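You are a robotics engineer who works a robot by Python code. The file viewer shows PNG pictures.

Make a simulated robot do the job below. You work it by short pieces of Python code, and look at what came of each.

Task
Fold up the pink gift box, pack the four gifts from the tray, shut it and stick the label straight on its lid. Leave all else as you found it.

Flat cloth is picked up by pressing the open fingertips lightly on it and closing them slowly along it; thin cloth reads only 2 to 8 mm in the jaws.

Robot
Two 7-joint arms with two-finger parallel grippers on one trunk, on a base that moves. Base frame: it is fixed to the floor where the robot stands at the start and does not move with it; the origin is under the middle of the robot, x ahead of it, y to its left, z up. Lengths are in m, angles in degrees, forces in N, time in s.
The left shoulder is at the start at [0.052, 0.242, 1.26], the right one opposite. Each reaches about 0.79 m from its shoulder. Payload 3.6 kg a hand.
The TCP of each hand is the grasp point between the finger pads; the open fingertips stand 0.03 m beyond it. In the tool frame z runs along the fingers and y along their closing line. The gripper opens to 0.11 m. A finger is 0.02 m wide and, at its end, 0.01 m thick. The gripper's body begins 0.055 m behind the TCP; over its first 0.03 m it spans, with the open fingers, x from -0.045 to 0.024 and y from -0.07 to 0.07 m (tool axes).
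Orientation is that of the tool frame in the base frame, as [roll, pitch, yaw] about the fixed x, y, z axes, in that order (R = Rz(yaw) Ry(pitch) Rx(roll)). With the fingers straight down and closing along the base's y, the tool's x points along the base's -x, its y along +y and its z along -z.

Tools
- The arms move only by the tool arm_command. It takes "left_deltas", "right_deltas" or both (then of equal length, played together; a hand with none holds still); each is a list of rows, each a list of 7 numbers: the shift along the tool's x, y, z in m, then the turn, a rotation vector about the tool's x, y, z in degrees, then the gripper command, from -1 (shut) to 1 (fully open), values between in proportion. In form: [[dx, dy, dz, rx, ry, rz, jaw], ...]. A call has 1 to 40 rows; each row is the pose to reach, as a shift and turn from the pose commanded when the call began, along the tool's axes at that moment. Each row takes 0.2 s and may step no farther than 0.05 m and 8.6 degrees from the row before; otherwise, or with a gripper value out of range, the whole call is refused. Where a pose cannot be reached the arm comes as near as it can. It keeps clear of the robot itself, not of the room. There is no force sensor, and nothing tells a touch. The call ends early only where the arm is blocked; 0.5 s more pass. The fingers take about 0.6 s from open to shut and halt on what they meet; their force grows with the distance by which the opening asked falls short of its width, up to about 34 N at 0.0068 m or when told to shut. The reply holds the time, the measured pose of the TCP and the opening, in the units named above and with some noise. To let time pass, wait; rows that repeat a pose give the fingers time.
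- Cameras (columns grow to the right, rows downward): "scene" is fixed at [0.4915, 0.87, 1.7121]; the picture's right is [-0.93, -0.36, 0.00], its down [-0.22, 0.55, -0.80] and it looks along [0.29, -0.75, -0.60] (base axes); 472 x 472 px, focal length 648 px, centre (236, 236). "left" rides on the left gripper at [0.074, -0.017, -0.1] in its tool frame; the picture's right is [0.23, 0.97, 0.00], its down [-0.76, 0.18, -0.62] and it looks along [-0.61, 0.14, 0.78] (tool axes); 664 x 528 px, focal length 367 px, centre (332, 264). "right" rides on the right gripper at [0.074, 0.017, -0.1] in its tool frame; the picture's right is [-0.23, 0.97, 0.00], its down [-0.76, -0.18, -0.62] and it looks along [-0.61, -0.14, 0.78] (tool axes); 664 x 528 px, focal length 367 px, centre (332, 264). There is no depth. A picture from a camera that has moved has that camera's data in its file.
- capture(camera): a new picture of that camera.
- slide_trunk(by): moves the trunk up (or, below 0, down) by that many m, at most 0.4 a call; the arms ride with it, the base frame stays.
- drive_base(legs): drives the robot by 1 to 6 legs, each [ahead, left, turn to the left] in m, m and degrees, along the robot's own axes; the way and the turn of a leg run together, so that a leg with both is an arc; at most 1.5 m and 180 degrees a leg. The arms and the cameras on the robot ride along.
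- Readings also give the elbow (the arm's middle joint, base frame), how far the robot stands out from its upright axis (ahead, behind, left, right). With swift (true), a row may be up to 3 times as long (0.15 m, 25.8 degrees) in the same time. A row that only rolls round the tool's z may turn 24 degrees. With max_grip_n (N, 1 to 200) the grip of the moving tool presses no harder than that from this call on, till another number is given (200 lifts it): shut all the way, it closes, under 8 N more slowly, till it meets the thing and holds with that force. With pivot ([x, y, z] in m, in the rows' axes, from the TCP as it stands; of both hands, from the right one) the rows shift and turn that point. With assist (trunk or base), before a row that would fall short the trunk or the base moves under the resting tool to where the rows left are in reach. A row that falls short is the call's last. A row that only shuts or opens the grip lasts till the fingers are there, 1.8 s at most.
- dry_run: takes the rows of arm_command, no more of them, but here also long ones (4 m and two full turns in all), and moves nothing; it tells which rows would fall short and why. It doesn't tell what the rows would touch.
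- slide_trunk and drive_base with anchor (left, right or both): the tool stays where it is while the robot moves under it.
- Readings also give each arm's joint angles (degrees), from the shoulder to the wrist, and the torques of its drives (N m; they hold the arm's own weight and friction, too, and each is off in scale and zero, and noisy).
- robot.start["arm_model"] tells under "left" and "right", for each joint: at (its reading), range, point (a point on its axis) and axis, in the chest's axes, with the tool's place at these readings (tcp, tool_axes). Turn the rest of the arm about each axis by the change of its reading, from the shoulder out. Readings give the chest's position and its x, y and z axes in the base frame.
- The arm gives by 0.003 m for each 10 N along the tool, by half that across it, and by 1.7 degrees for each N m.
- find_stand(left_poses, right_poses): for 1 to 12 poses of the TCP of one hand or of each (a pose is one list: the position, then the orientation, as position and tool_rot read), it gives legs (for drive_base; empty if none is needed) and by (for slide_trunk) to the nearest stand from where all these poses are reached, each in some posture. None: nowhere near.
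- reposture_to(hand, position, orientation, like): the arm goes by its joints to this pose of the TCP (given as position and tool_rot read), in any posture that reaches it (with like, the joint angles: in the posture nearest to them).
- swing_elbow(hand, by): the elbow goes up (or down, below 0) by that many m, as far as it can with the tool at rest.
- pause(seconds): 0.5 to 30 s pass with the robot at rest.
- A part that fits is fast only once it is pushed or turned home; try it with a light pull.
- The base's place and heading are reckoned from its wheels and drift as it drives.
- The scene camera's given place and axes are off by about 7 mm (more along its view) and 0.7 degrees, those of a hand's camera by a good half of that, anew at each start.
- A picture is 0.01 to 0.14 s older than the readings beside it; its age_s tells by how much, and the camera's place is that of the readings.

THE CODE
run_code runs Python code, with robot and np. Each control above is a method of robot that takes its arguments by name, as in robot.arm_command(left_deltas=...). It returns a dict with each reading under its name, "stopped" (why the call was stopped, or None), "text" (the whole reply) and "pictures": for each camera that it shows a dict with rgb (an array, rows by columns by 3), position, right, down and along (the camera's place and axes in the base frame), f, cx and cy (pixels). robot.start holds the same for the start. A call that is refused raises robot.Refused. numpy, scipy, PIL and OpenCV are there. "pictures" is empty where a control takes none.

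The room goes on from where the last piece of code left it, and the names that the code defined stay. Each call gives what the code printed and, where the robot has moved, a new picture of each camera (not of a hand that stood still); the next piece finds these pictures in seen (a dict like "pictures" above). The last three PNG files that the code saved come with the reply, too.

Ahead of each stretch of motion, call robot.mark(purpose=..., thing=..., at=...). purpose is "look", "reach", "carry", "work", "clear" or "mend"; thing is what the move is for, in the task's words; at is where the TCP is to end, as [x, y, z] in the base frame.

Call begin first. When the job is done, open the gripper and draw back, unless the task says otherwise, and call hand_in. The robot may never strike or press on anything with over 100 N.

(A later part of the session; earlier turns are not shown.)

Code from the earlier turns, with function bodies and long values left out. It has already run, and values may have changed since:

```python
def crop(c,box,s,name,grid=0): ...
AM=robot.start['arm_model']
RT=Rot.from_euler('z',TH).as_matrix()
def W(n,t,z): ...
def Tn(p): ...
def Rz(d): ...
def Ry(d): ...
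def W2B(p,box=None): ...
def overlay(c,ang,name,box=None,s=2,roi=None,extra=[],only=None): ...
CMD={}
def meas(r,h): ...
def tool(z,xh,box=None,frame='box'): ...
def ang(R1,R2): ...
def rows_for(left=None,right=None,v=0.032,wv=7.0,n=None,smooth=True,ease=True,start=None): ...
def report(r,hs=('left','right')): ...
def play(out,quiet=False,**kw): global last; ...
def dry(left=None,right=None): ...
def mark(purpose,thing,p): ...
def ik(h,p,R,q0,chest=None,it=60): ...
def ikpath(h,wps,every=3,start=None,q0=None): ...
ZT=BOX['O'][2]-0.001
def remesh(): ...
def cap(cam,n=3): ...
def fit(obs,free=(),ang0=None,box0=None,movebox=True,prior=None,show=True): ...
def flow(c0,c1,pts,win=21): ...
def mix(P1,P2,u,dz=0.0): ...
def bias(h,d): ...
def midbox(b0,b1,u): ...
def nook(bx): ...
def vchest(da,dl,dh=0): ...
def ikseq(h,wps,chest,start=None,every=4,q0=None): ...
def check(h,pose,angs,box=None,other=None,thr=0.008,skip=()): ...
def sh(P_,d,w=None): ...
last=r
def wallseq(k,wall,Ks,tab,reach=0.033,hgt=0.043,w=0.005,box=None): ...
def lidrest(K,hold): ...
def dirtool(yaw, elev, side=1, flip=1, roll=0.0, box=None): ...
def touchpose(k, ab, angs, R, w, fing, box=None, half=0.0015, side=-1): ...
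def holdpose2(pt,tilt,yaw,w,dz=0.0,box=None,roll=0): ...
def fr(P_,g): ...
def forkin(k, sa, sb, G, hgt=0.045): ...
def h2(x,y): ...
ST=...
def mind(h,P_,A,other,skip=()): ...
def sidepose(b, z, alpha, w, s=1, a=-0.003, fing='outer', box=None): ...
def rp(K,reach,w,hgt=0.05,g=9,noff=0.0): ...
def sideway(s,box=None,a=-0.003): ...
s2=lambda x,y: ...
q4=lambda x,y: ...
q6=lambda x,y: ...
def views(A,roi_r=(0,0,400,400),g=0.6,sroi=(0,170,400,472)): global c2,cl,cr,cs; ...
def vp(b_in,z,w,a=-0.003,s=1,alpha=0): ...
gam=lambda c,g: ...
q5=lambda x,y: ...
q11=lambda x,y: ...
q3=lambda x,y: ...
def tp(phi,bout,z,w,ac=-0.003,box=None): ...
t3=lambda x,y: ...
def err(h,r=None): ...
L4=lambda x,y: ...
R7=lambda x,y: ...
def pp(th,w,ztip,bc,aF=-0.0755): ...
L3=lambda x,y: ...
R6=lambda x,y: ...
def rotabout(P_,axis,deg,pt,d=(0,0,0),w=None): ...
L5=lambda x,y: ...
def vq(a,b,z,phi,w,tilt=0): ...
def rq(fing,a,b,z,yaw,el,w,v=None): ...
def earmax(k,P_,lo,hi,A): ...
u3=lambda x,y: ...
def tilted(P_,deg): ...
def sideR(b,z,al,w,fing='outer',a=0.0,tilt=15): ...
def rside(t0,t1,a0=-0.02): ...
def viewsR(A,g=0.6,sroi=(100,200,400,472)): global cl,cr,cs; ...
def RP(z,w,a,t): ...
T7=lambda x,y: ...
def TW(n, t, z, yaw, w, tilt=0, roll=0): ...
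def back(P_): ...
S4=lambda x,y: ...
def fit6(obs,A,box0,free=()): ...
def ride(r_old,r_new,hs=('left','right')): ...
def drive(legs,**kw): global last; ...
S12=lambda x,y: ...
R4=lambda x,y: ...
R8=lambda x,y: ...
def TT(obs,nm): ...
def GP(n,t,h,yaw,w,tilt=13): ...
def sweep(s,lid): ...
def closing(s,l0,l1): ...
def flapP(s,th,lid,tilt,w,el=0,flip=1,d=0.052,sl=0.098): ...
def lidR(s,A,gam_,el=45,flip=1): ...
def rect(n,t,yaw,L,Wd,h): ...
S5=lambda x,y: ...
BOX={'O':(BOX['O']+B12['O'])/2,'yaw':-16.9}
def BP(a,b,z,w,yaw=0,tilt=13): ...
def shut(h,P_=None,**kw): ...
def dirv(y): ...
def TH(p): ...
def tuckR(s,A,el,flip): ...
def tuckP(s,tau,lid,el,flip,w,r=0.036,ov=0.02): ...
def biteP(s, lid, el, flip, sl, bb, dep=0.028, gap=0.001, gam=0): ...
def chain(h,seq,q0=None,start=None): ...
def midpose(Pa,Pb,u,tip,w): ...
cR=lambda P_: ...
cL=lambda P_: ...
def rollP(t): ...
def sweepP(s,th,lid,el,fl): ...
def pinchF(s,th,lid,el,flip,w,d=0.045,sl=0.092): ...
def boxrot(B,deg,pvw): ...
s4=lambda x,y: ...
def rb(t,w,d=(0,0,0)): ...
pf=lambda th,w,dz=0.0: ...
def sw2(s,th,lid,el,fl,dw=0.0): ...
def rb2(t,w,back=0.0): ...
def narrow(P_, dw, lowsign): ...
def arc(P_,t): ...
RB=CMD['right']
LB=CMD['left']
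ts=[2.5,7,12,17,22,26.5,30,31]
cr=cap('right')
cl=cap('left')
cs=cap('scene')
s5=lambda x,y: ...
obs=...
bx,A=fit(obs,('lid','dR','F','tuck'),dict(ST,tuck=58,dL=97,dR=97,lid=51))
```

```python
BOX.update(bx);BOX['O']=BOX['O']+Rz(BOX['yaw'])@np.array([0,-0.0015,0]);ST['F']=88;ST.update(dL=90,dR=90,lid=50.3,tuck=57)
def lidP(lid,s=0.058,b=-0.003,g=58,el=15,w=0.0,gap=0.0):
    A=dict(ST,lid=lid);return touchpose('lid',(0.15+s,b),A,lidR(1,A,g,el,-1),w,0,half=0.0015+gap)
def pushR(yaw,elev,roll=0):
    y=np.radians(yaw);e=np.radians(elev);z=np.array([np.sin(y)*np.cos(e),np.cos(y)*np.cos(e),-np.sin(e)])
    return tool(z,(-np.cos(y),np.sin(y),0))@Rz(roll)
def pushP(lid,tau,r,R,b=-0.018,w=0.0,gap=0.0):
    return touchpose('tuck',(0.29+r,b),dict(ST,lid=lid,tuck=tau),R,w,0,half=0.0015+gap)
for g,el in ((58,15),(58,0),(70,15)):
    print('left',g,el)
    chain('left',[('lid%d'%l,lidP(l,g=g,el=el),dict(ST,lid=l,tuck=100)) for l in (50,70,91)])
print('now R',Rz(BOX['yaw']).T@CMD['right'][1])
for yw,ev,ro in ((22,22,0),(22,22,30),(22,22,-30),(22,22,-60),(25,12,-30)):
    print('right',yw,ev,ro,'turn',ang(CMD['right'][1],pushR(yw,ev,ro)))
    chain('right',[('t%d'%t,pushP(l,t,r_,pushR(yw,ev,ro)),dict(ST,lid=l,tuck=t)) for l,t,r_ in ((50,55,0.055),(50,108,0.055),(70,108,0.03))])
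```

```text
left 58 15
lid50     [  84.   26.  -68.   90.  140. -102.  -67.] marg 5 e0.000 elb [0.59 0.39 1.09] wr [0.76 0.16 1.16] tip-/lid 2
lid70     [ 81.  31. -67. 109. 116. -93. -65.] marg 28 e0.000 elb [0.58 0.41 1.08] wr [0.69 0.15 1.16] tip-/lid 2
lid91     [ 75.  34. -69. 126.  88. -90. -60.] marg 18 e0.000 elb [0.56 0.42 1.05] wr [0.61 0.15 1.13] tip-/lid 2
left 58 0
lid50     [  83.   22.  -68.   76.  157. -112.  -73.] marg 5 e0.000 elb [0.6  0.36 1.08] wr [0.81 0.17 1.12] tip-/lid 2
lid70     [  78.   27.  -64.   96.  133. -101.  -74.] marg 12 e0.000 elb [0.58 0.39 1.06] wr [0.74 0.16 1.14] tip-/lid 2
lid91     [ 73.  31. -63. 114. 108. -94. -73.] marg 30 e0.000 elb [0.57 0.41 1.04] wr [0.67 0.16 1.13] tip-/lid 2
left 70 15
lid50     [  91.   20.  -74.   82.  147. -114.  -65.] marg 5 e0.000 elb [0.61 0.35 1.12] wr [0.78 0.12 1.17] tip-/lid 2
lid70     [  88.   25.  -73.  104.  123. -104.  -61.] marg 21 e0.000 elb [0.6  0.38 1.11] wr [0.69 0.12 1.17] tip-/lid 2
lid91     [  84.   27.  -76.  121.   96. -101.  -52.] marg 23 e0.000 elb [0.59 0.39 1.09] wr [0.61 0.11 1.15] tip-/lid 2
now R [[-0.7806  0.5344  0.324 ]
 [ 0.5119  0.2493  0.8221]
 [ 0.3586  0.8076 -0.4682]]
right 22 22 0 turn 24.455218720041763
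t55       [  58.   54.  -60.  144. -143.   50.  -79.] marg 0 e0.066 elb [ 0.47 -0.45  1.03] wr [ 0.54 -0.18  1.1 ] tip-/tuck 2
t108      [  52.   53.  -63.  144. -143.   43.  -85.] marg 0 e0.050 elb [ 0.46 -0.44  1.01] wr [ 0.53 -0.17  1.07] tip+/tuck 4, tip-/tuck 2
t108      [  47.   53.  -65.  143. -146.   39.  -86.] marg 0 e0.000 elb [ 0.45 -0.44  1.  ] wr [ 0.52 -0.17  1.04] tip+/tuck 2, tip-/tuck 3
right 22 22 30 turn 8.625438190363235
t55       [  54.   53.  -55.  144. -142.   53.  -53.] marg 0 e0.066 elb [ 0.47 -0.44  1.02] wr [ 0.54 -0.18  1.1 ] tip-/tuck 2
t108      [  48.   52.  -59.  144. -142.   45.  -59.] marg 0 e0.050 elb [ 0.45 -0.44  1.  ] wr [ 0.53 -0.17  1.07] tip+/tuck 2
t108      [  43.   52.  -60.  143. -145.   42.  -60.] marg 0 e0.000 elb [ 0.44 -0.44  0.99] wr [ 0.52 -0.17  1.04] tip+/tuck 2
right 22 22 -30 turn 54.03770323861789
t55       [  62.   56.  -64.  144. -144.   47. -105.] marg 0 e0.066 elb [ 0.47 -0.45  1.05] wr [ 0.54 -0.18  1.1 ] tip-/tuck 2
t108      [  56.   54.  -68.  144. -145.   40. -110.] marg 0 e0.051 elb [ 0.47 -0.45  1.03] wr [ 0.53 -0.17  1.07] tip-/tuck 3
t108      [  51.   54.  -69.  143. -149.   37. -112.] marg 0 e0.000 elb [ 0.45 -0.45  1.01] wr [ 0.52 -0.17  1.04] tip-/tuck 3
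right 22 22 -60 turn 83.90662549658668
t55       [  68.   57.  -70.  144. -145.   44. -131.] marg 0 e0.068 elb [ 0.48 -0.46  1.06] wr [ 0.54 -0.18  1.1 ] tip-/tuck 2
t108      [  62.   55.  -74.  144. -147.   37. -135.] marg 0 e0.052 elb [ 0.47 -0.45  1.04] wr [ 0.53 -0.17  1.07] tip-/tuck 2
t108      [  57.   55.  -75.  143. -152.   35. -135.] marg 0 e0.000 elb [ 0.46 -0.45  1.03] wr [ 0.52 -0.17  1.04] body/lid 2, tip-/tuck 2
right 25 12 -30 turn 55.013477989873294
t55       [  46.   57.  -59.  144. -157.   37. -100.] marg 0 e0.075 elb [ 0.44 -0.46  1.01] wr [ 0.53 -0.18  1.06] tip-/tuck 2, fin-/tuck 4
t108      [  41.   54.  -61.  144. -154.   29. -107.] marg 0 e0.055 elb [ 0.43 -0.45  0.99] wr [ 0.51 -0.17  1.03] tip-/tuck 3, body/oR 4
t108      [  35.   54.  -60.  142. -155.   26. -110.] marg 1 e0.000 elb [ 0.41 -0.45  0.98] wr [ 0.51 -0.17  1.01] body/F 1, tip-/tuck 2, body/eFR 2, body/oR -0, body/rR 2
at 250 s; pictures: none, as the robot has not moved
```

```python
def chain(h,seq,q0=None,start=None,chest=None):
    q=np.array(q0 if q0 is not None else last[h+'_joint angles'],float);cur=start or CMD[h];rg=np.array(AM[h]['range'])
    if chest is not None:
        c0=vchest(0,0)
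        for u in np.linspace(0.1,1,10): q=ik(h,cur[0],cur[1],q,(c0[0]*(1-u)+chest[0]*u,chest[1]))[0]
    for nm,P_,A in seq:
        mm=999;em=0
        for p,R,w in rows_for(**{h:[P_]},start={h:cur})[h]:
            q,e,el,wr=ik(h,p,R,q,chest);mm=min(mm,(q-rg[:,0]).min(),(rg[:,1]-q).min());em=max(em,e)
        cur=P_[:3]
        print('%-9s'%nm,q.round(0),'marg %.0f e%.3f'%(mm,em),'elb',Tn(el).round(2),'wr',Tn(wr).round(2),check(h,P_,A,thr=0.004) if A else '')
    return q
def labR(head,beta,psi,flip):
    # pad plane tilted by beta (far end down) about the label's width axis; fingers yawed by psi (to the left) in that plane
    R=tool((np.cos(np.radians(psi)),np.sin(np.radians(psi)),0),flip*np.array((-np.sin(np.radians(psi)),np.cos(np.radians(psi)),0)),frame='base')
    return RT@Rz(head)@Ry(beta)@R
def labP(n,t,h,head,beta,psi,flip,w):
    R=labR(head,beta,psi,flip);return (W(n,t,ZT+h)-R@np.array([0,0,0.03]),R,w)
for da,dl in ((-0.10,0),(-0.14,0)):
    ch=vchest(da,dl);print('=======',da,dl)
    chain('left',[('lid%d'%l,lidP(l,g=58,el=25),None) for l in (50,70,91)],chest=ch)
    R_=pushR(22,22,20)
    for psi,fl in ((30,1),(15,1)):
        seq=[('t%d'%t,pushP(l,t,r_,R_),None) for l,t,r_ in ((50,55,0.055),(50,108,0.055),(70,108,0.03))]
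        seq+=[('pick',labP(0.673,-0.224,0.075,15.5,12,psi,fl,0.02),None),('place',labP(0.617,0.043,0.095,3.5,12,psi,fl,0.0),None)]
        chain('right',seq,chest=ch)
```

```text
======= -0.1 0
lid50     [  90.   16.  -68.   66.  133. -106.  -76.] marg 27 e0.000 elb [0.51 0.33 1.12] wr [0.73 0.15 1.17] 
lid70     [ 84.  25. -67.  92. 108. -91. -74.] marg 35 e0.000 elb [0.5  0.38 1.09] wr [0.65 0.15 1.16] 
lid91     [ 76.  29. -69. 110.  77. -83. -70.] marg 34 e0.000 elb [0.47 0.4  1.05] wr [0.58 0.14 1.12] 
t55       [  65.   49.  -59.  131. -121.   45.  -78.] marg 13 e0.000 elb [ 0.4  -0.43  1.04] wr [ 0.51 -0.17  1.11] 
t108      [  61.   47.  -63.  124. -117.   38.  -86.] marg 15 e0.000 elb [ 0.4  -0.42  1.02] wr [ 0.53 -0.17  1.07] 
t108      [  57.   48.  -64.  124. -119.   35.  -87.] marg 20 e0.000 elb [ 0.39 -0.42  1.01] wr [ 0.52 -0.17  1.04] 
pick      [  16.   62.  -21.  108.  -56.   25. -163.] marg 9 e0.000 elb [ 0.25 -0.48  1.01] wr [ 0.52 -0.38  0.98] 
place     [  71.   35.  -97.  130.   -2.  -73. -156.] marg 13 e0.000 elb [ 0.45 -0.37  1.02] wr [ 0.44 -0.08  1.  ] 
t55       [  65.   49.  -59.  131. -121.   45.  -78.] marg 13 e0.000 elb [ 0.4  -0.43  1.04] wr [ 0.51 -0.17  1.11] 
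t108      [  61.   47.  -63.  124. -117.   38.  -86.] marg 15 e0.000 elb [ 0.4  -0.42  1.02] wr [ 0.53 -0.17  1.07] 
t108      [  57.   48.  -64.  124. -119.   35.  -87.] marg 20 e0.000 elb [ 0.39 -0.42  1.01] wr [ 0.52 -0.17  1.04] 
pick      [  10.   62.  -20.  120. -151.   13.  -65.] marg 13 e0.000 elb [ 0.24 -0.48  1.  ] wr [ 0.49 -0.33  0.98] 
place     [ -15.  -23.  -24.  132. -164.   53. -139.] marg 0 e0.113 elb [ 0.11 -0.08  0.89] wr [ 0.39 -0.06  0.98] 
======= -0.14 0
lid50     [  92.    8.  -66.   47.  134. -110.  -85.] marg 30 e0.000 elb [0.48 0.29 1.13] wr [0.73 0.15 1.17] 
lid70     [ 85.  20. -66.  80. 109. -92. -82.] marg 34 e0.000 elb [0.46 0.36 1.09] wr [0.65 0.15 1.16] 
lid91     [ 77.  27. -68. 100.  79. -80. -78.] marg 44 e0.000 elb [0.44 0.39 1.06] wr [0.58 0.14 1.12] 
t55       [  67.   46.  -60.  122. -112.   44.  -87.] marg 22 e0.000 elb [ 0.38 -0.42  1.04] wr [ 0.51 -0.17  1.11] 
t108      [  63.   44.  -63.  115. -108.   39.  -97.] marg 24 e0.000 elb [ 0.37 -0.41  1.02] wr [ 0.53 -0.17  1.07] 
t108      [  60.   44.  -64.  115. -109.   36.  -97.] marg 29 e0.000 elb [ 0.36 -0.41  1.01] wr [ 0.52 -0.17  1.04] 
pick      [  27.   58.  -27.  100.  -62.   29. -161.] marg 11 e0.000 elb [ 0.25 -0.47  1.  ] wr [ 0.52 -0.38  0.98] 
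place     [  81.   34. -104.  123.   -2.  -68. -149.] marg 17 e0.000 elb [ 0.43 -0.36  1.06] wr [ 0.44 -0.08  1.  ] 
t55       [  67.   46.  -60.  122. -112.   44.  -87.] marg 22 e0.000 elb [ 0.38 -0.42  1.04] wr [ 0.51 -0.17  1.11] 
t108      [  63.   44.  -63.  115. -108.   39.  -97.] marg 24 e0.000 elb [ 0.37 -0.41  1.02] wr [ 0.53 -0.17  1.07] 
t108      [  60.   44.  -64.  115. -109.   36.  -97.] marg 29 e0.000 elb [ 0.36 -0.41  1.01] wr [ 0.52 -0.17  1.04] 
pick      [  24.   60.  -30.  112. -141.   12.  -74.] marg 23 e0.000 elb [ 0.23 -0.47  1.  ] wr [ 0.49 -0.33  0.98] 
place     [  -3.  -23.  -20.  127. -164.   55. -130.] marg 0 e0.126 elb [ 0.13 -0.08  0.88] wr [ 0.4  -0.06  0.99]
at 250 s; pictures: none, as the robot has not moved
```

```python
mark('reach',"the lid's tuck flap",CMD['right'][0])
r=drive([[-0.125,0,0]],anchor='both');report(r);print(r['time_s'])
A=dict(ST,dL=97,dR=96)
cr=cap('right');cl=cap('left');cs=cap('scene')
overlay(cr,A,'a.png',s=2,only=['lid','tuck','dR','dL','K','oR','rR','F']);overlay(cl,A,'b.png',s=2,only=['lid','tuck','dR','dL','oL','rL','K','F']);overlay(cs,A,'c.png',s=4,roi=(222,100,472,350))
```

```text
stopped None [0.1145, -0.0036, -16.5] [0.1105 0.03   0.    ]
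left box [-0.0124  0.1187  0.1357] err(box) [ 2.3 -0.9 -1. ] rot 0.2 w 0.0476 q [57.2, 51.9, -48.8, 115.0, 94.5, -52.9, -68.3] tq [12.5, 2.42, 5.8, 2.29, 0.07, 0.69, -0.17]
right box [-0.0125 -0.1204  0.1387] err(box) [ 4.1 -0.2  2.5] rot 0.4 w 0.0461 q [65.4, 48.8, -56.5, 104.3, -92.4, 53.1, -115.9] tq [14.09, 0.99, 6.6, 2.3, 0.43, -0.55, 0.16]
252.8
at 253 s; pictures: scene, right, left, a.png, b.png, c.png
```

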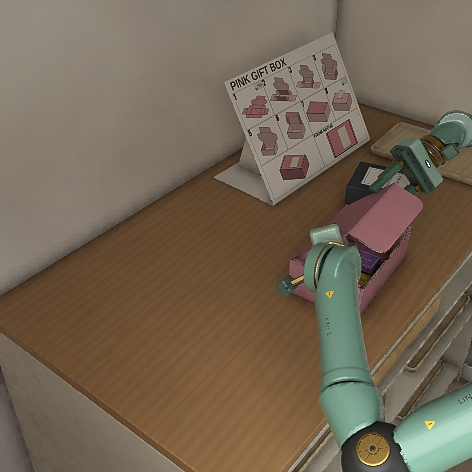

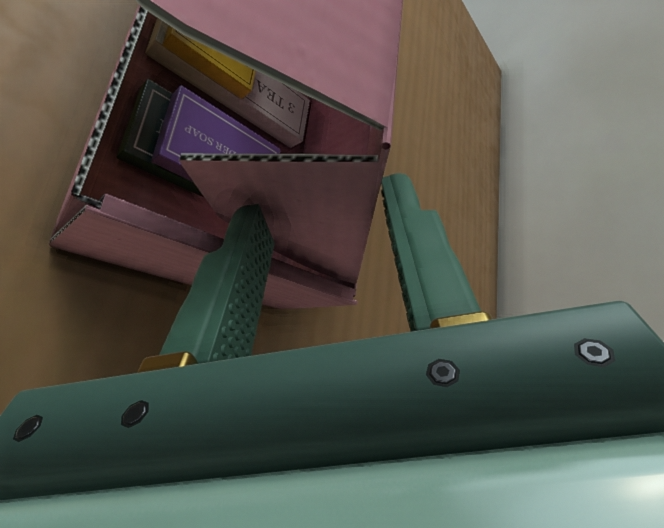

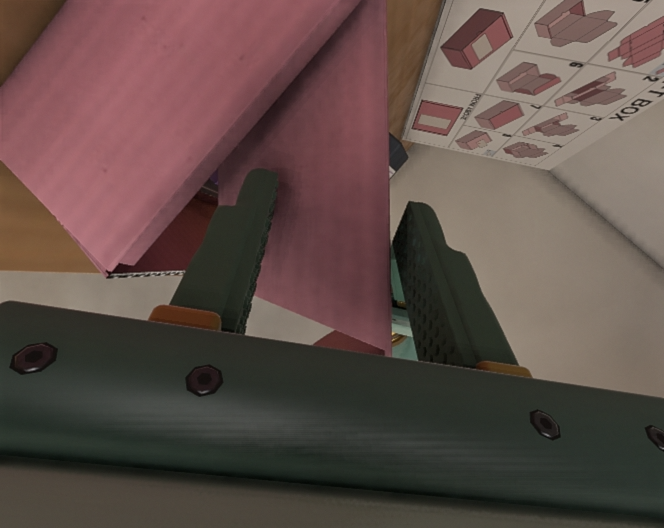

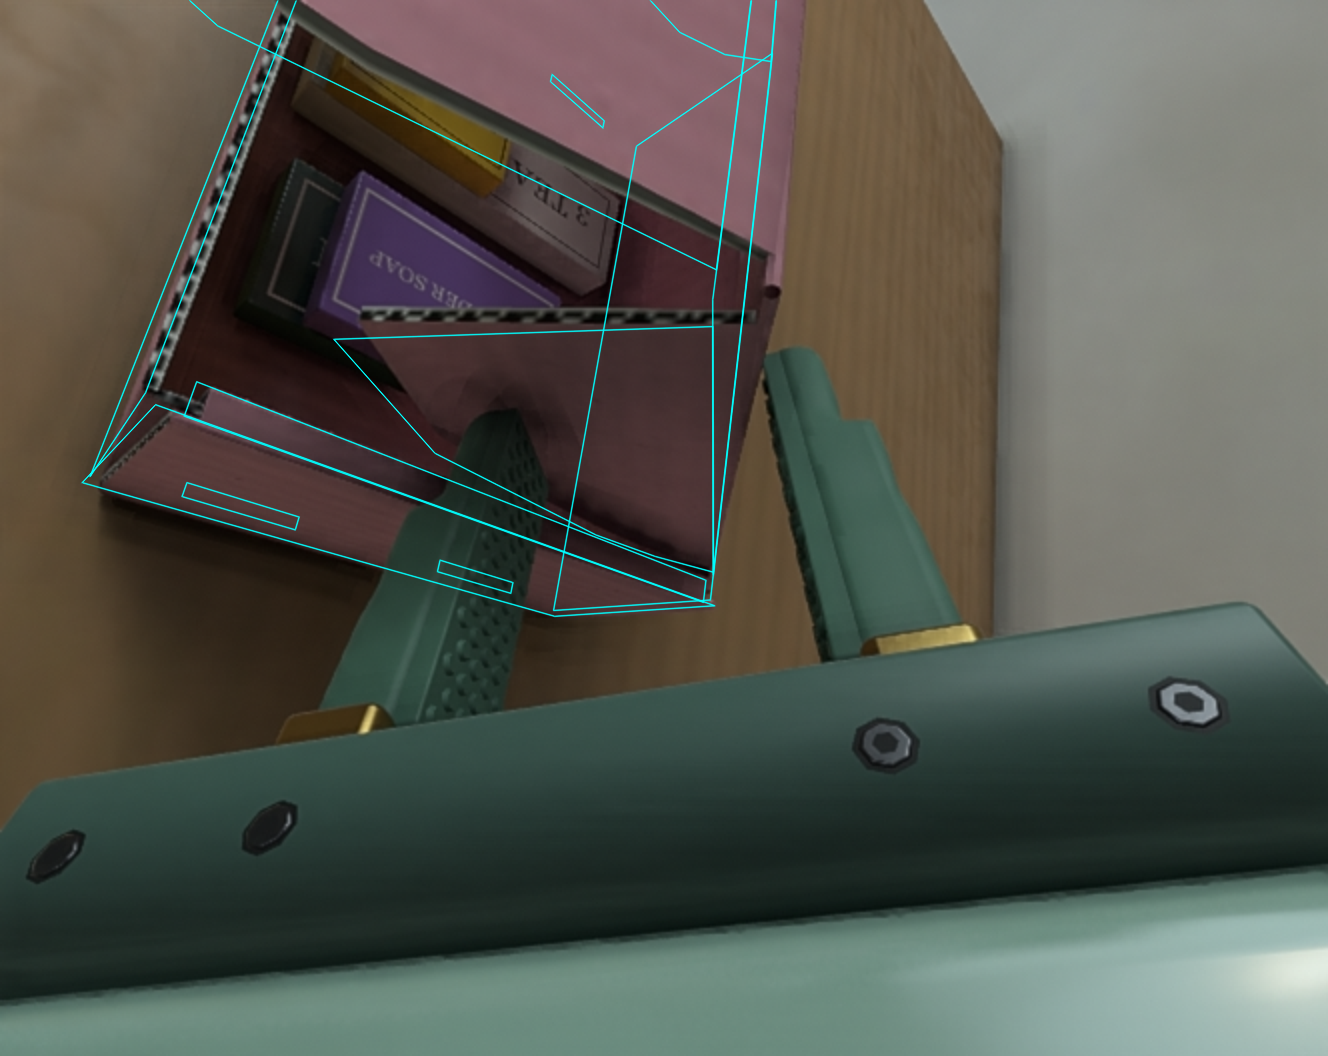

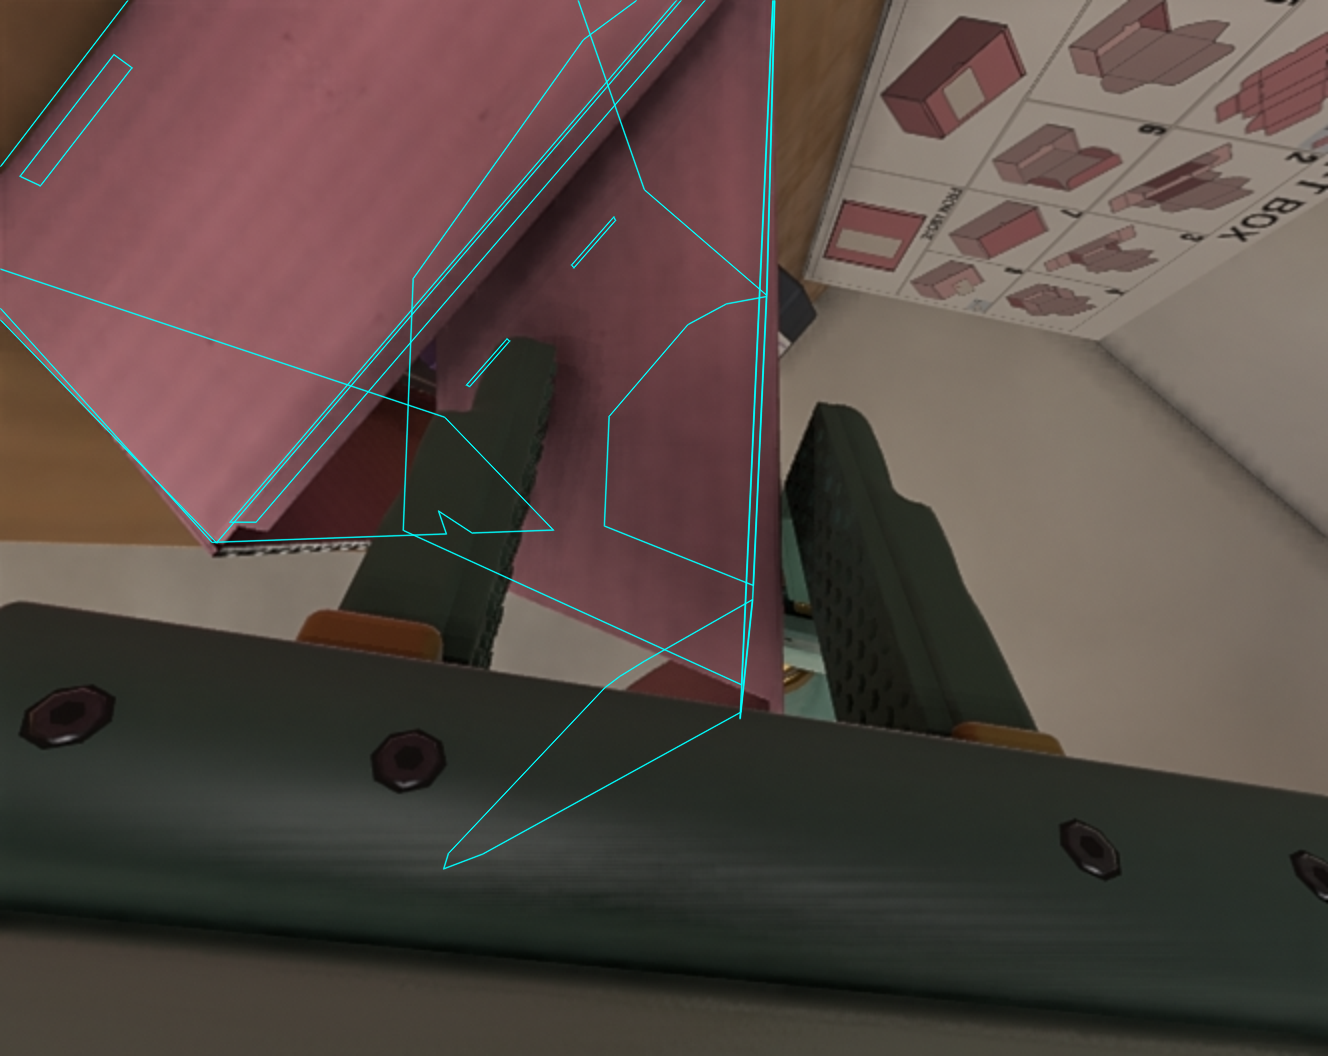

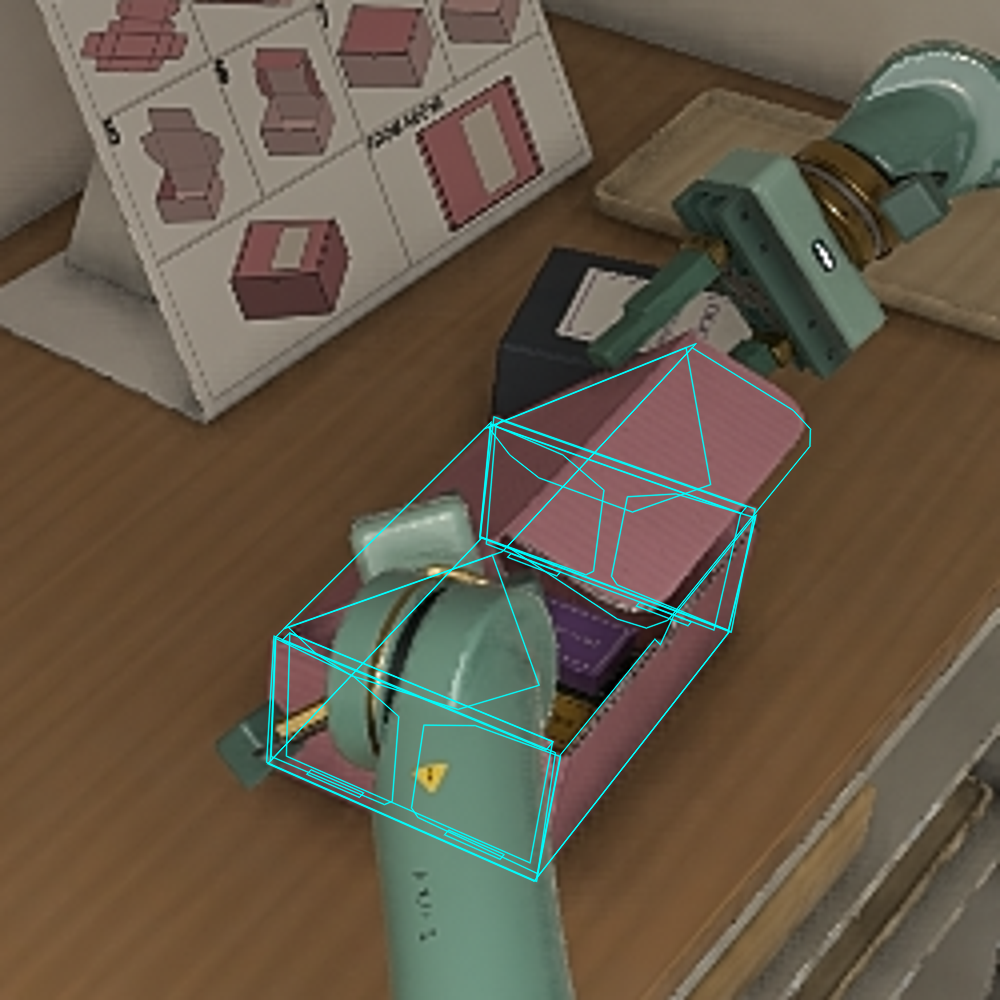

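```python
obs=[(cs,'F',(-0.1505,-0.111),s5(758,521),0),(cs,'lid',(0.29,-0.103),s5(687,335),0),(cs,'lid',(0.29,0.103),s5(480,550),0),
(cl,'F',(-0.1505,0.111),h2(218,551),0),
(cr,'lid',(0.29,-0.103),h2(772,293),0),(cr,'dR',(0.284,-0.103),h2(757,317),0),(cr,'dR',(0.26,-0.172),h2(362,315),0),(cr,'F',(-0.1505,-0.111),h2(155,388),0),(cr,'base',(-0.0735,-0.1135),h2(100,487),-0.001)]
obs=[o for o in obs if not(o[0] is cs and o[2]==(0.29,0.103))]
bx,A=fit(obs,('lid','dR'),dict(ST,dL=97,dR=97,lid=47))
overlay(cl,A,'b.png',box=bx,s=2,only=['lid','tuck','dR','dL','oL','rL','K','F'])
BOX.update(bx);ST['lid']=round(A['lid'],1);LID=ST['lid']
EL=np.array([0.003,-0.0015,-0.001]);ER=np.array([0.003,-0.001,0.003])
LP=cL(lidP(LID,g=58,el=25,gap=0.0005))
L1=sh(CMD['left'],(0.002,0.016,0.003))
L2=sh(mix(L1,LP,0.25),(0.012,0.03,0.034),w=0.025)
L3=sh(mix(L1,LP,0.8),(0.016,0.008,0.022),w=0.004)
L4=sh(LP,(0.006,0,0.006))
wL=[L1+(0.012,),L2,L3,L4,LP+(0.008,)]
oL=rows_for(left=wL)['left']
for b in oL: print(W2B(b[0]+b[1]@np.array([0,0,0.03])).round(3),'%.3f'%b[2],check('left',sh(b,EL),dict(ST),thr=0.012,other=CMD['right']))
ikpath('left',wL);dry(left=wL+[cL(lidP(l,g=58,el=25)) for l in (70,91)])
```

```text
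box [0.6573 0.0472 0.8619] -12.93 shift [0.9962 1.9057] {'lid': 47.9, 'dR': 98.0} res [2.  0.3 7.5 3.4 3.6 1.9 1.5 5.7]
[-0.004  0.102  0.122] 0.047 tip+/lid 0, fin+/lid 5, tip-/oL 11, tip-/rL 12, tip+/dL 2, tip-/dL -0, fin+/dL 5
[-0.001  0.11   0.125] 0.047 tip+/lid 4, tip+/dL 4, tip-/dL 7
[0.011 0.111 0.145] 0.035 tip-/dL 8
[0.021 0.109 0.157] 0.024 tip-/lid 9, tip-/dL 9
[0.028 0.095 0.155] 0.019 tip-/lid 7, tip-/dL 7
[0.035 0.072 0.152] 0.014 
[0.042 0.046 0.149] 0.008 
[0.046 0.022 0.145] 0.004 
[ 0.045 -0.002  0.134] 0.001 
[ 0.04  -0.004  0.127] 0.000 tip+/lid 11, tip-/lid 5
[ 0.037 -0.004  0.125] 0.000 tip+/lid 7, tip-/lid 2
0 [ 56.  54. -48. 116.  96. -52. -70.] e0.000 elbow [0.35 0.51 1.03] wrist [0.55 0.31 1.09]
3 [ 72.  48. -52. 101. 118. -74. -75.] e0.000 elbow [0.4  0.49 1.07] wrist [0.61 0.32 1.16]
6 [ 86.  28. -61.  77. 129. -96. -76.] e0.000 elbow [0.47 0.4  1.1 ] wrist [0.69 0.23 1.18]
9 [  91.   12.  -67.   54.  136. -111.  -79.] e0.000 elbow [0.5  0.31 1.12] wrist [0.74 0.15 1.18]
10 [  91.   12.  -67.   56.  136. -110.  -79.] e0.000 elbow [0.5  0.31 1.12] wrist [0.74 0.15 1.17]
every row is in reach
at 253 s; pictures: scene, b.png
```

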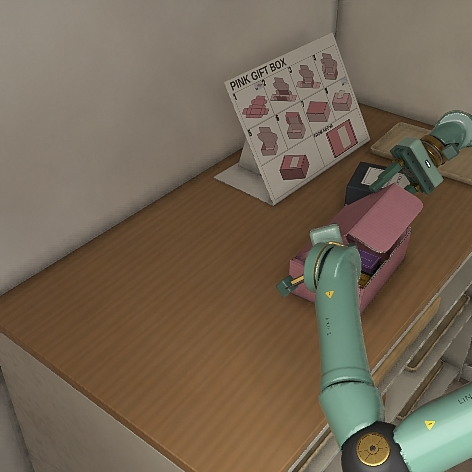

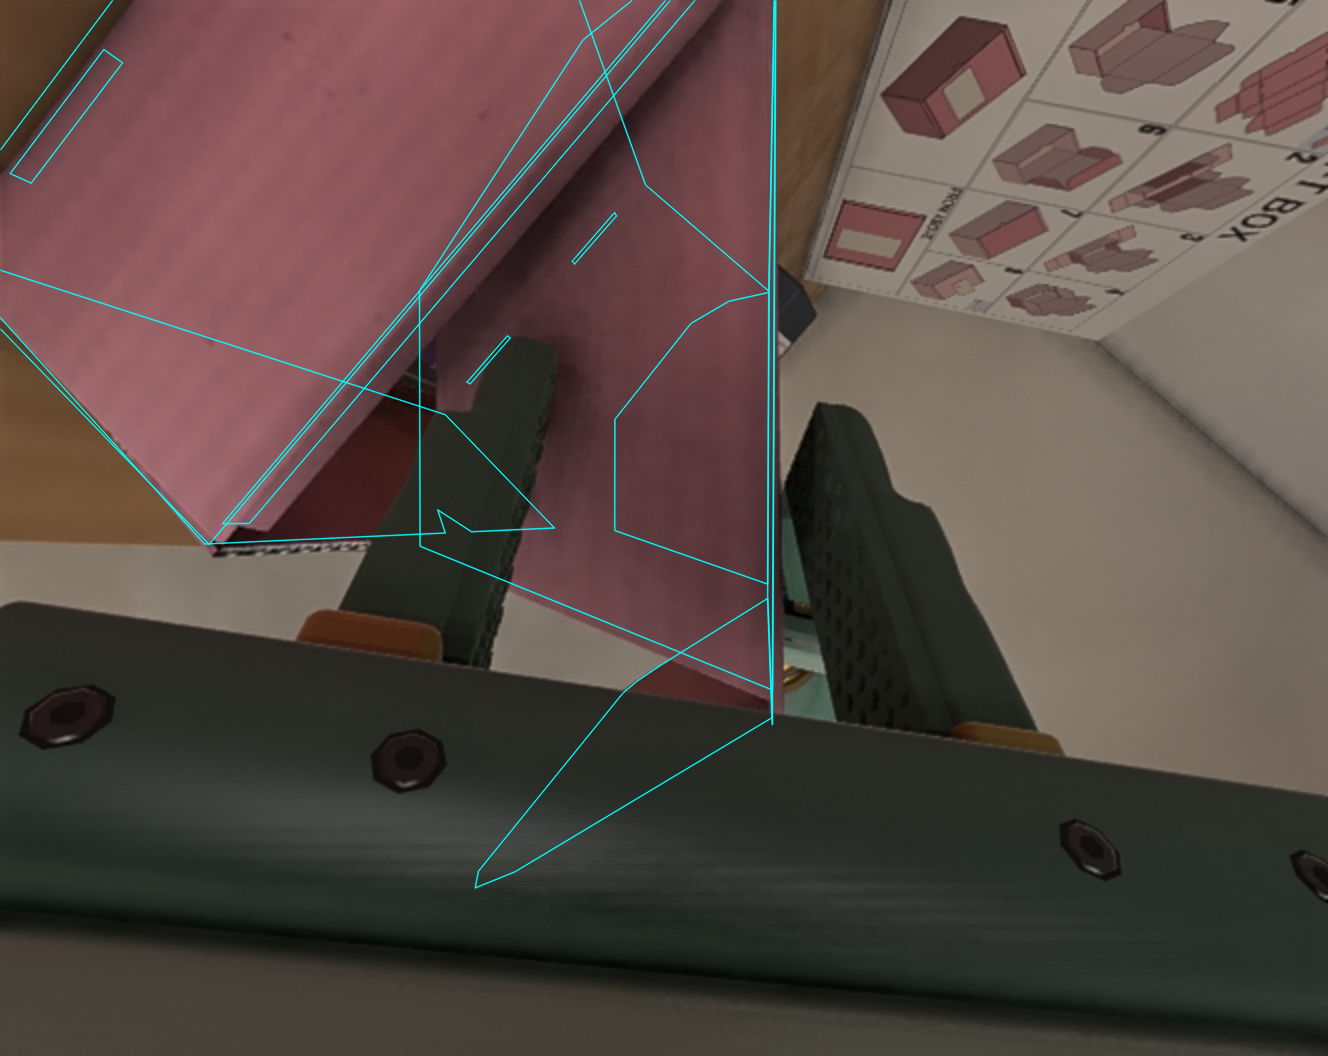

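```python
LP=cL(lidP(LID+1,g=58,el=25))
L2=sh(L2,(0.001,0.005,0.002))
wL=[L1+(0.012,),L2,L3,L4,LP+(0.007,)]
oL=rows_for(left=wL)['left']
oR=[sh(CMD['right'],(0,-0.0025,0))]+[sh(CMD['right'],(0,-0.005,0))]*(len(oL)-1)
mark('reach','lid of the pink gift box',LP[0])
r=play({'left':oL,'right':oR})
A=dict(ST,dL=90,dR=92,lid=LID+1)
cr=cap('right');cl=cap('left');cs=cap('scene')
overlay(cr,A,'a.png',s=2,only=['lid','tuck','dR','dL','K','oR','rR','F']);overlay(cl,A,'b.png',s=2,only=['lid','tuck','dR','dL','oL','rL','K','F','oR','rR']);overlay(cs,A,'c.png',s=4,roi=(222,100,472,350))
```

```text
t 256.2 rows 11
left box [0.0468 0.0093 0.1491] err(box) [ 4.4 -1.3 -0.2] rot 0.5 w 0.0001 q [90.9, 11.9, -66.8, 55.4, 135.2, -109.6, -79.6] tq [20.15, -0.59, 5.61, 1.9, 0.38, 0.53, -0.2]
right box [-0.0138 -0.1297  0.1393] err(box) [ 4.2 -2.6  3.1] rot 0.5 w 0.0467 q [65.0, 49.4, -56.1, 104.2, -91.6, 53.2, -116.9] tq [13.11, 1.59, 5.5, 2.04, 0.3, -0.21, 0.15]
at 256 s; pictures: scene, right, left, a.png, b.png, c.png
```

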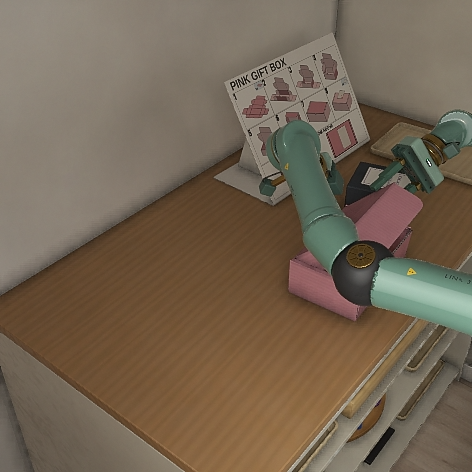

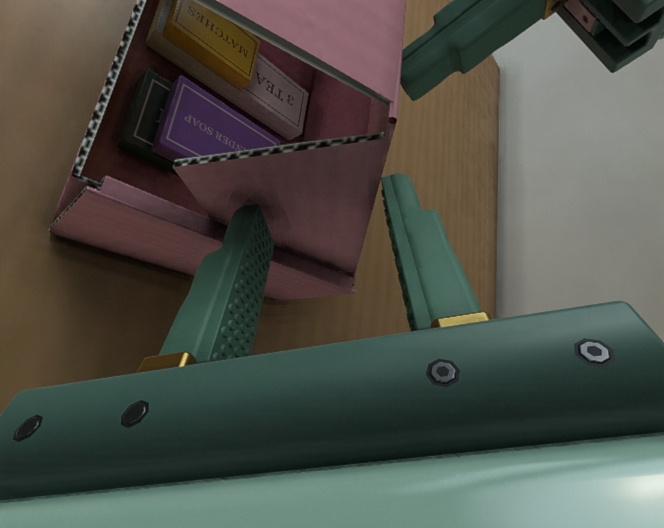

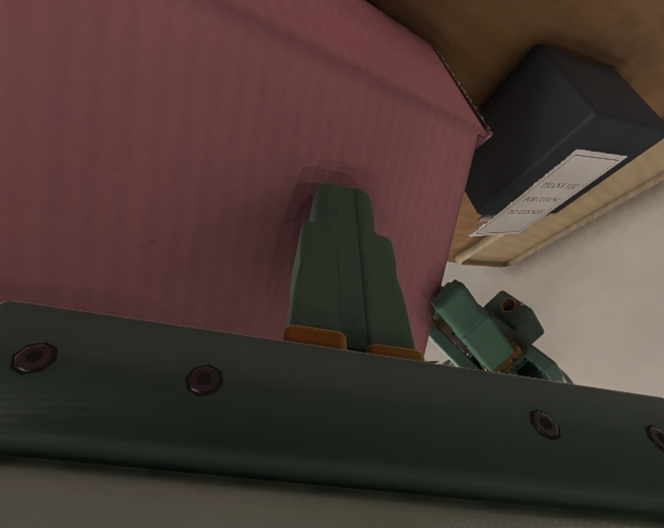

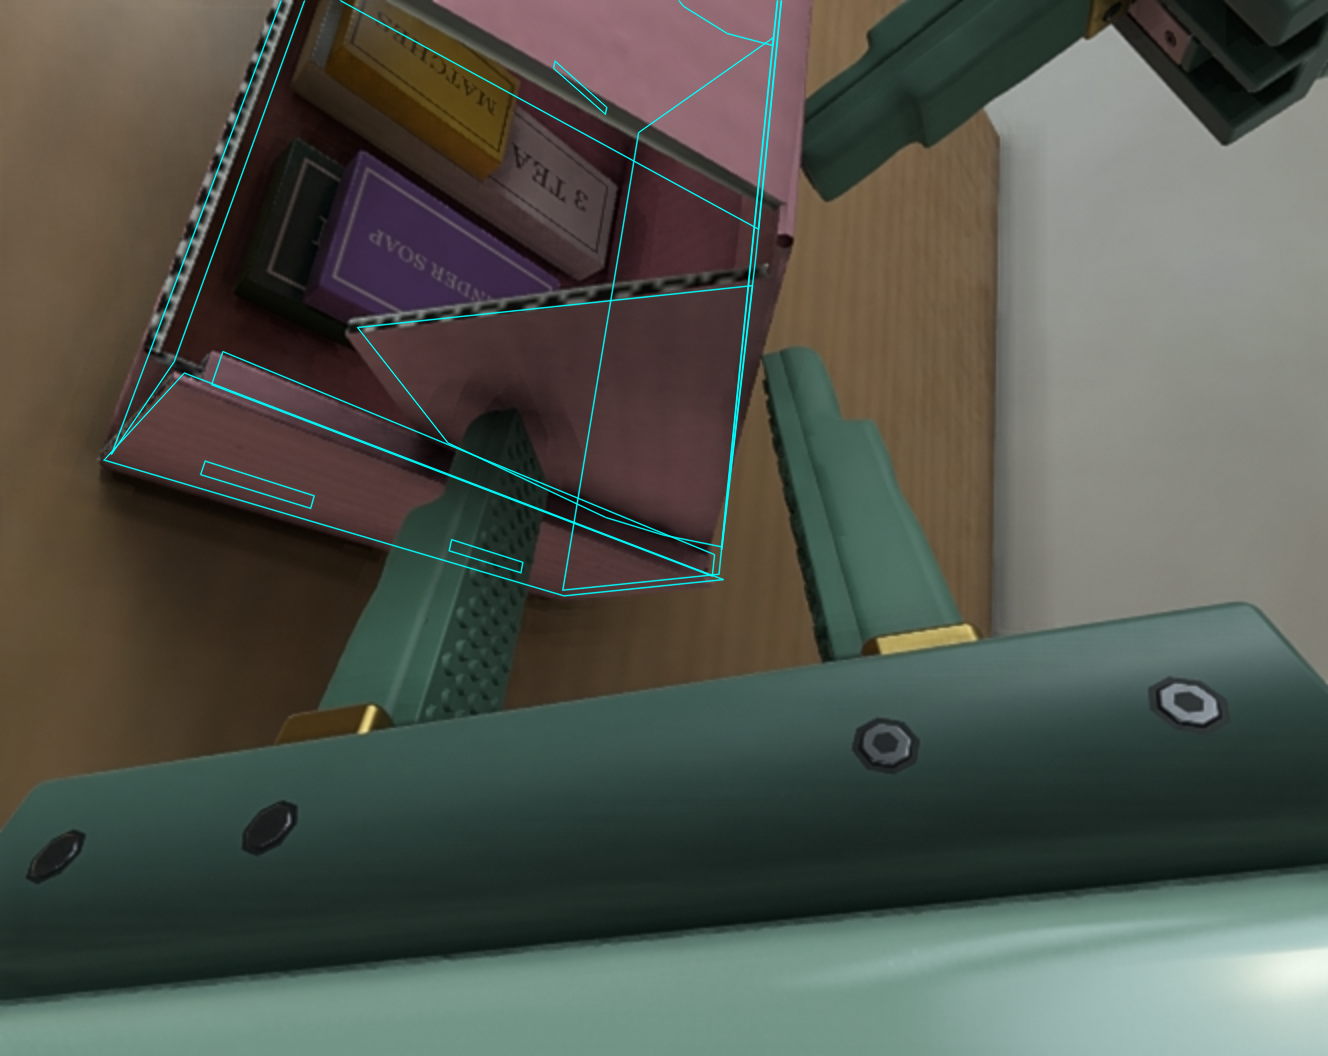

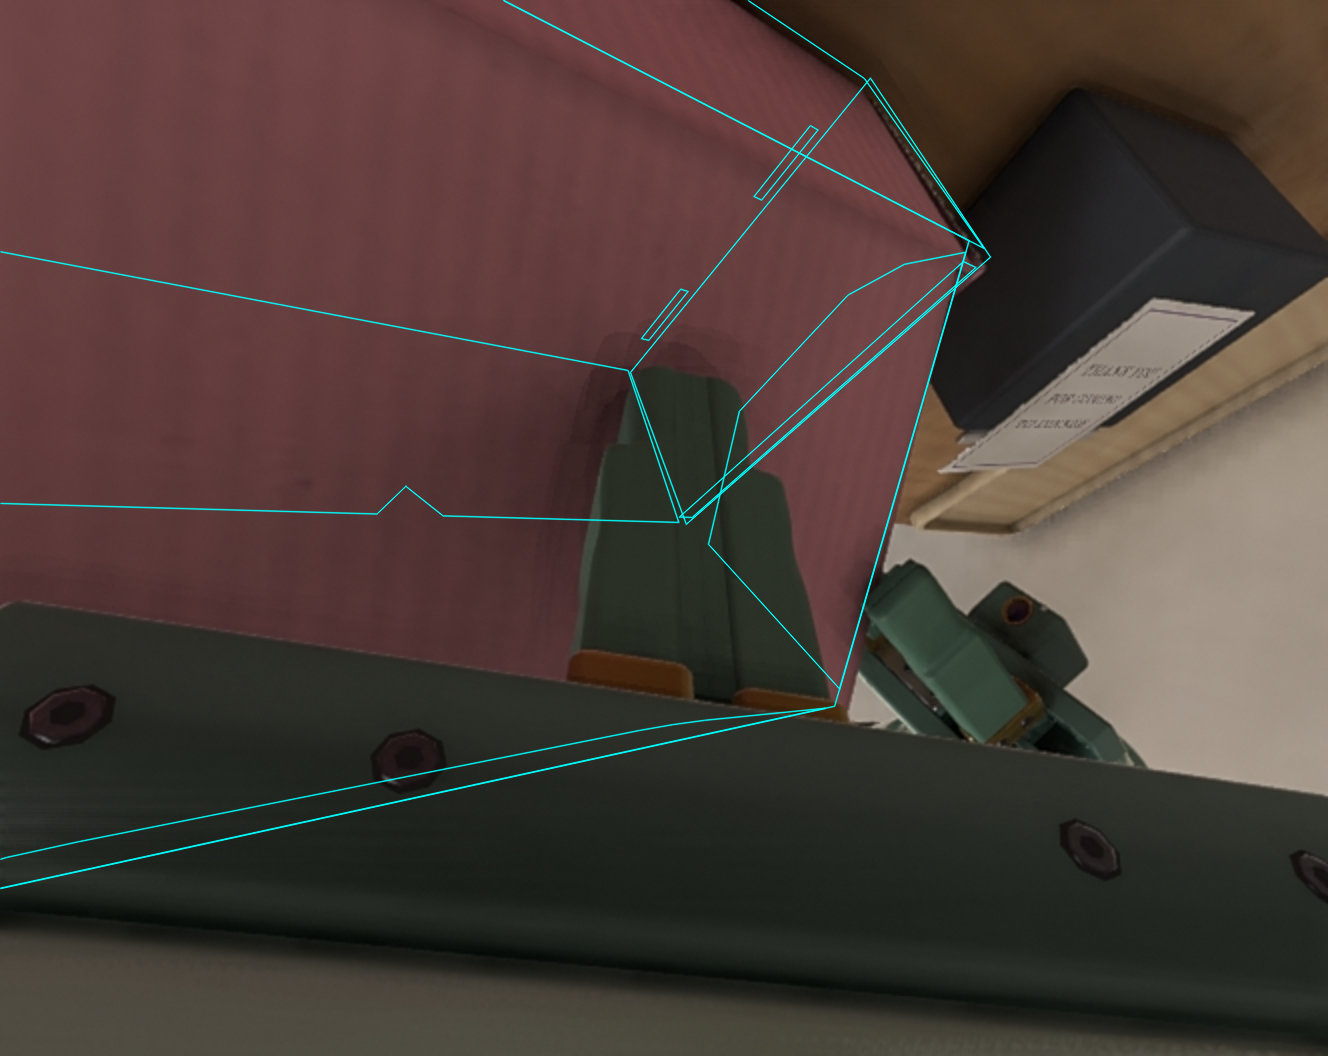

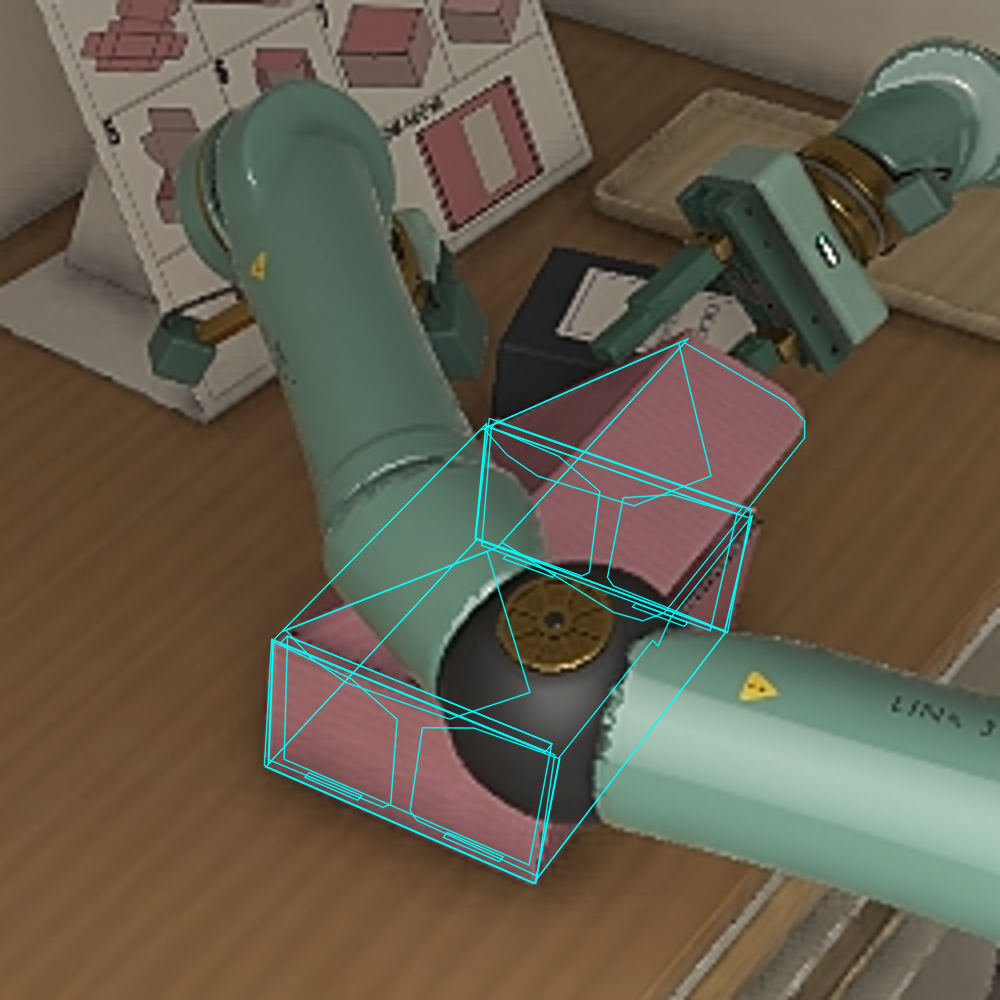

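```python
obs=[(cs,'F',(-0.1505,-0.111),s5(759,522),0),(cs,'base',(0.0735,0.1135),s5(268,767),-0.001),(cs,'base',(-0.0735,0.1135),s5(537,884),-0.001),
(cl,'base',(0.0735,-0.1135),h2(868,88),-0.001),(cl,'K',(0.15,-0.111),h2(975,258),0),
(cr,'lid',(0.29,-0.103),h2(785,240),0),(cr,'dR',(0.284,-0.103),h2(768,270),0),(cr,'dR',(0.26,-0.172),h2(349,328),0),(cr,'F',(-0.1505,-0.111),h2(155,350),0),(cr,'base',(-0.0735,-0.1135),h2(100,460),-0.001),(cr,'K',(0.15,-0.111),h2(708,578),0)]
bx,A=fit(obs,('lid','dR','F'),dict(ST,dR=92,lid=46))
BOX.update(bx);ST['lid']=round(A['lid'],1);ST['F']=round(A['F'],1)
pm,Rm_,_=meas(last,'left');print('left gap',check('left',(pm,Rm_,0.0),ST,thr=0.02))
EL=np.array([0.004,-0.0015,0.0]);ER=np.array([0.003,-0.002,0.003])
LP=cL(lidP(51,g=58,el=25));print('left move',(LP[0]-CMD['left'][0])@Rz(BOX['yaw'])*1000)
RP_=pushR(22,22,25)
RA=cR(pushP(51,42,0.055,RP_))
R1=sh(CMD['right'],(0,-0.028,0.004))
R2=sh(mix(R1,RA,0.45),(-0.012,-0.045,0.022),w=0.015)
R3=sh(RA,(0,-0.03,0.012))
wR=[R1+(0.02,),R2,R3,RA]
oR=rows_for(right=wR)['right']
for a in oR: print(W2B(a[0]+a[1]@np.array([0,0,0.03])).round(3),'%.3f'%a[2],check('right',sh(a,ER),dict(ST,lid=51,tuck=55),thr=0.012,other=LP))
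for l,t,r_ in ((51,60,0.055),(51,85,0.055),(51,108,0.055),(60,108,0.045),(70,108,0.03)):
    print(l,t,check('right',pushP(l,t,r_,RP_),dict(ST,lid=l,tuck=t),thr=0.012,other=lidP(l,g=58,el=25)))
dry(right=wR+[cR(pushP(l,t,r_,RP_)) for l,t,r_ in ((51,75,0.055),(51,108,0.055),(70,108,0.03))])
```

```text
box [0.6558 0.0474 0.8619] -13.68 shift [-1.3961  0.6653] {'lid': 47.0, 'dR': 88.7, 'F': 87.8} res [0.9 0.9 1.1 2.1 0.8 3.7 3.  1.6 1.6 5.8 3.1]
left gap tip+/lid 7, tip-/lid 2, fin-/lid 17
left move [-4.9476 -0.2365 -2.0902]
[-0.003 -0.117  0.123] 0.046 tip+/lid 11, tip+/dR 11
[-0.005 -0.131  0.126] 0.046 
[-0.024 -0.131  0.143] 0.033 
[-0.05  -0.125  0.166] 0.019 
[-0.064 -0.111  0.177] 0.012 
[-0.076 -0.084  0.184] 0.007 
[-0.087 -0.053  0.188] 0.002 
[-0.091 -0.025  0.184] 0.000 
[-0.09  -0.012  0.177] 0.000 
51 60 tip+/tuck 8, tip-/tuck 2, fin-/tuck 9
51 85 tip+/tuck 4, tip-/tuck 2
51 108 tip+/tuck 2, tip-/tuck 3, fin+/tuck 11
60 108 motor/lid 11, tip+/tuck 2, tip-/tuck 5, fin+/tuck 9
70 108 tip-/F 8, fin-/F 12, tip+/tuck 2, tip-/tuck 6, fin+/tuck 7
every row is in reach
at 256 s; pictures: scene
```

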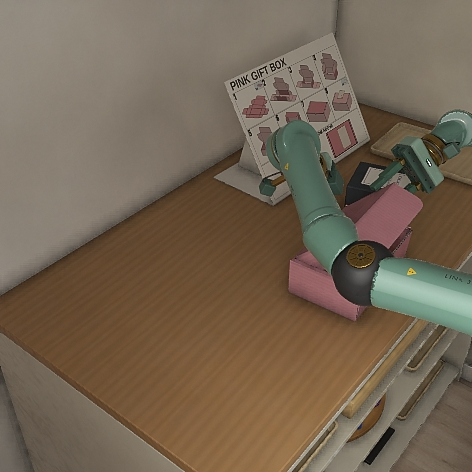

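```python
oL=[mix(CMD['left'],LP,0.6),LP];oR2=[CMD['right']]+oR
oL+=[LP]*(len(oR2)-2)
mark('reach',"the lid's tuck flap",RA[0])
r=play({'left':oL,'right':oR2})
A=dict(ST,dL=90,dR=90,lid=51,tuck=55)
cr=cap('right');cl=cap('left');cs=cap('scene')
overlay(cr,A,'a.png',s=2,only=['lid','tuck','dR','dL','K','oR','rR','F']);overlay(cl,A,'b.png',s=2,only=['lid','tuck','dR','dL','oL','rL','K','F','oR','rR']);overlay(cs,A,'c.png',s=4,roi=(222,100,472,350))
```

```text
t 258.7 rows 10
left box [0.0423 0.01   0.1476] err(box) [ 3.5 -0.5  0.4] rot 0.5 w 0.0001 q [90.0, 14.1, -66.7, 61.1, 132.4, -107.2, -79.0] tq [18.03, -0.58, 4.92, 1.9, 0.2, 0.36, -0.18]
right box [-0.096  -0.037   0.1909] err(box) [4.6 0.4 3.1] rot 0.6 w 0.0000 q [65.8, 46.3, -57.9, 127.3, -118.3, 46.4, -76.3] tq [11.72, 1.33, 5.98, 1.94, 0.04, -0.71, 0.15]
at 259 s; pictures: scene, right, left, a.png, b.png, c.png
```

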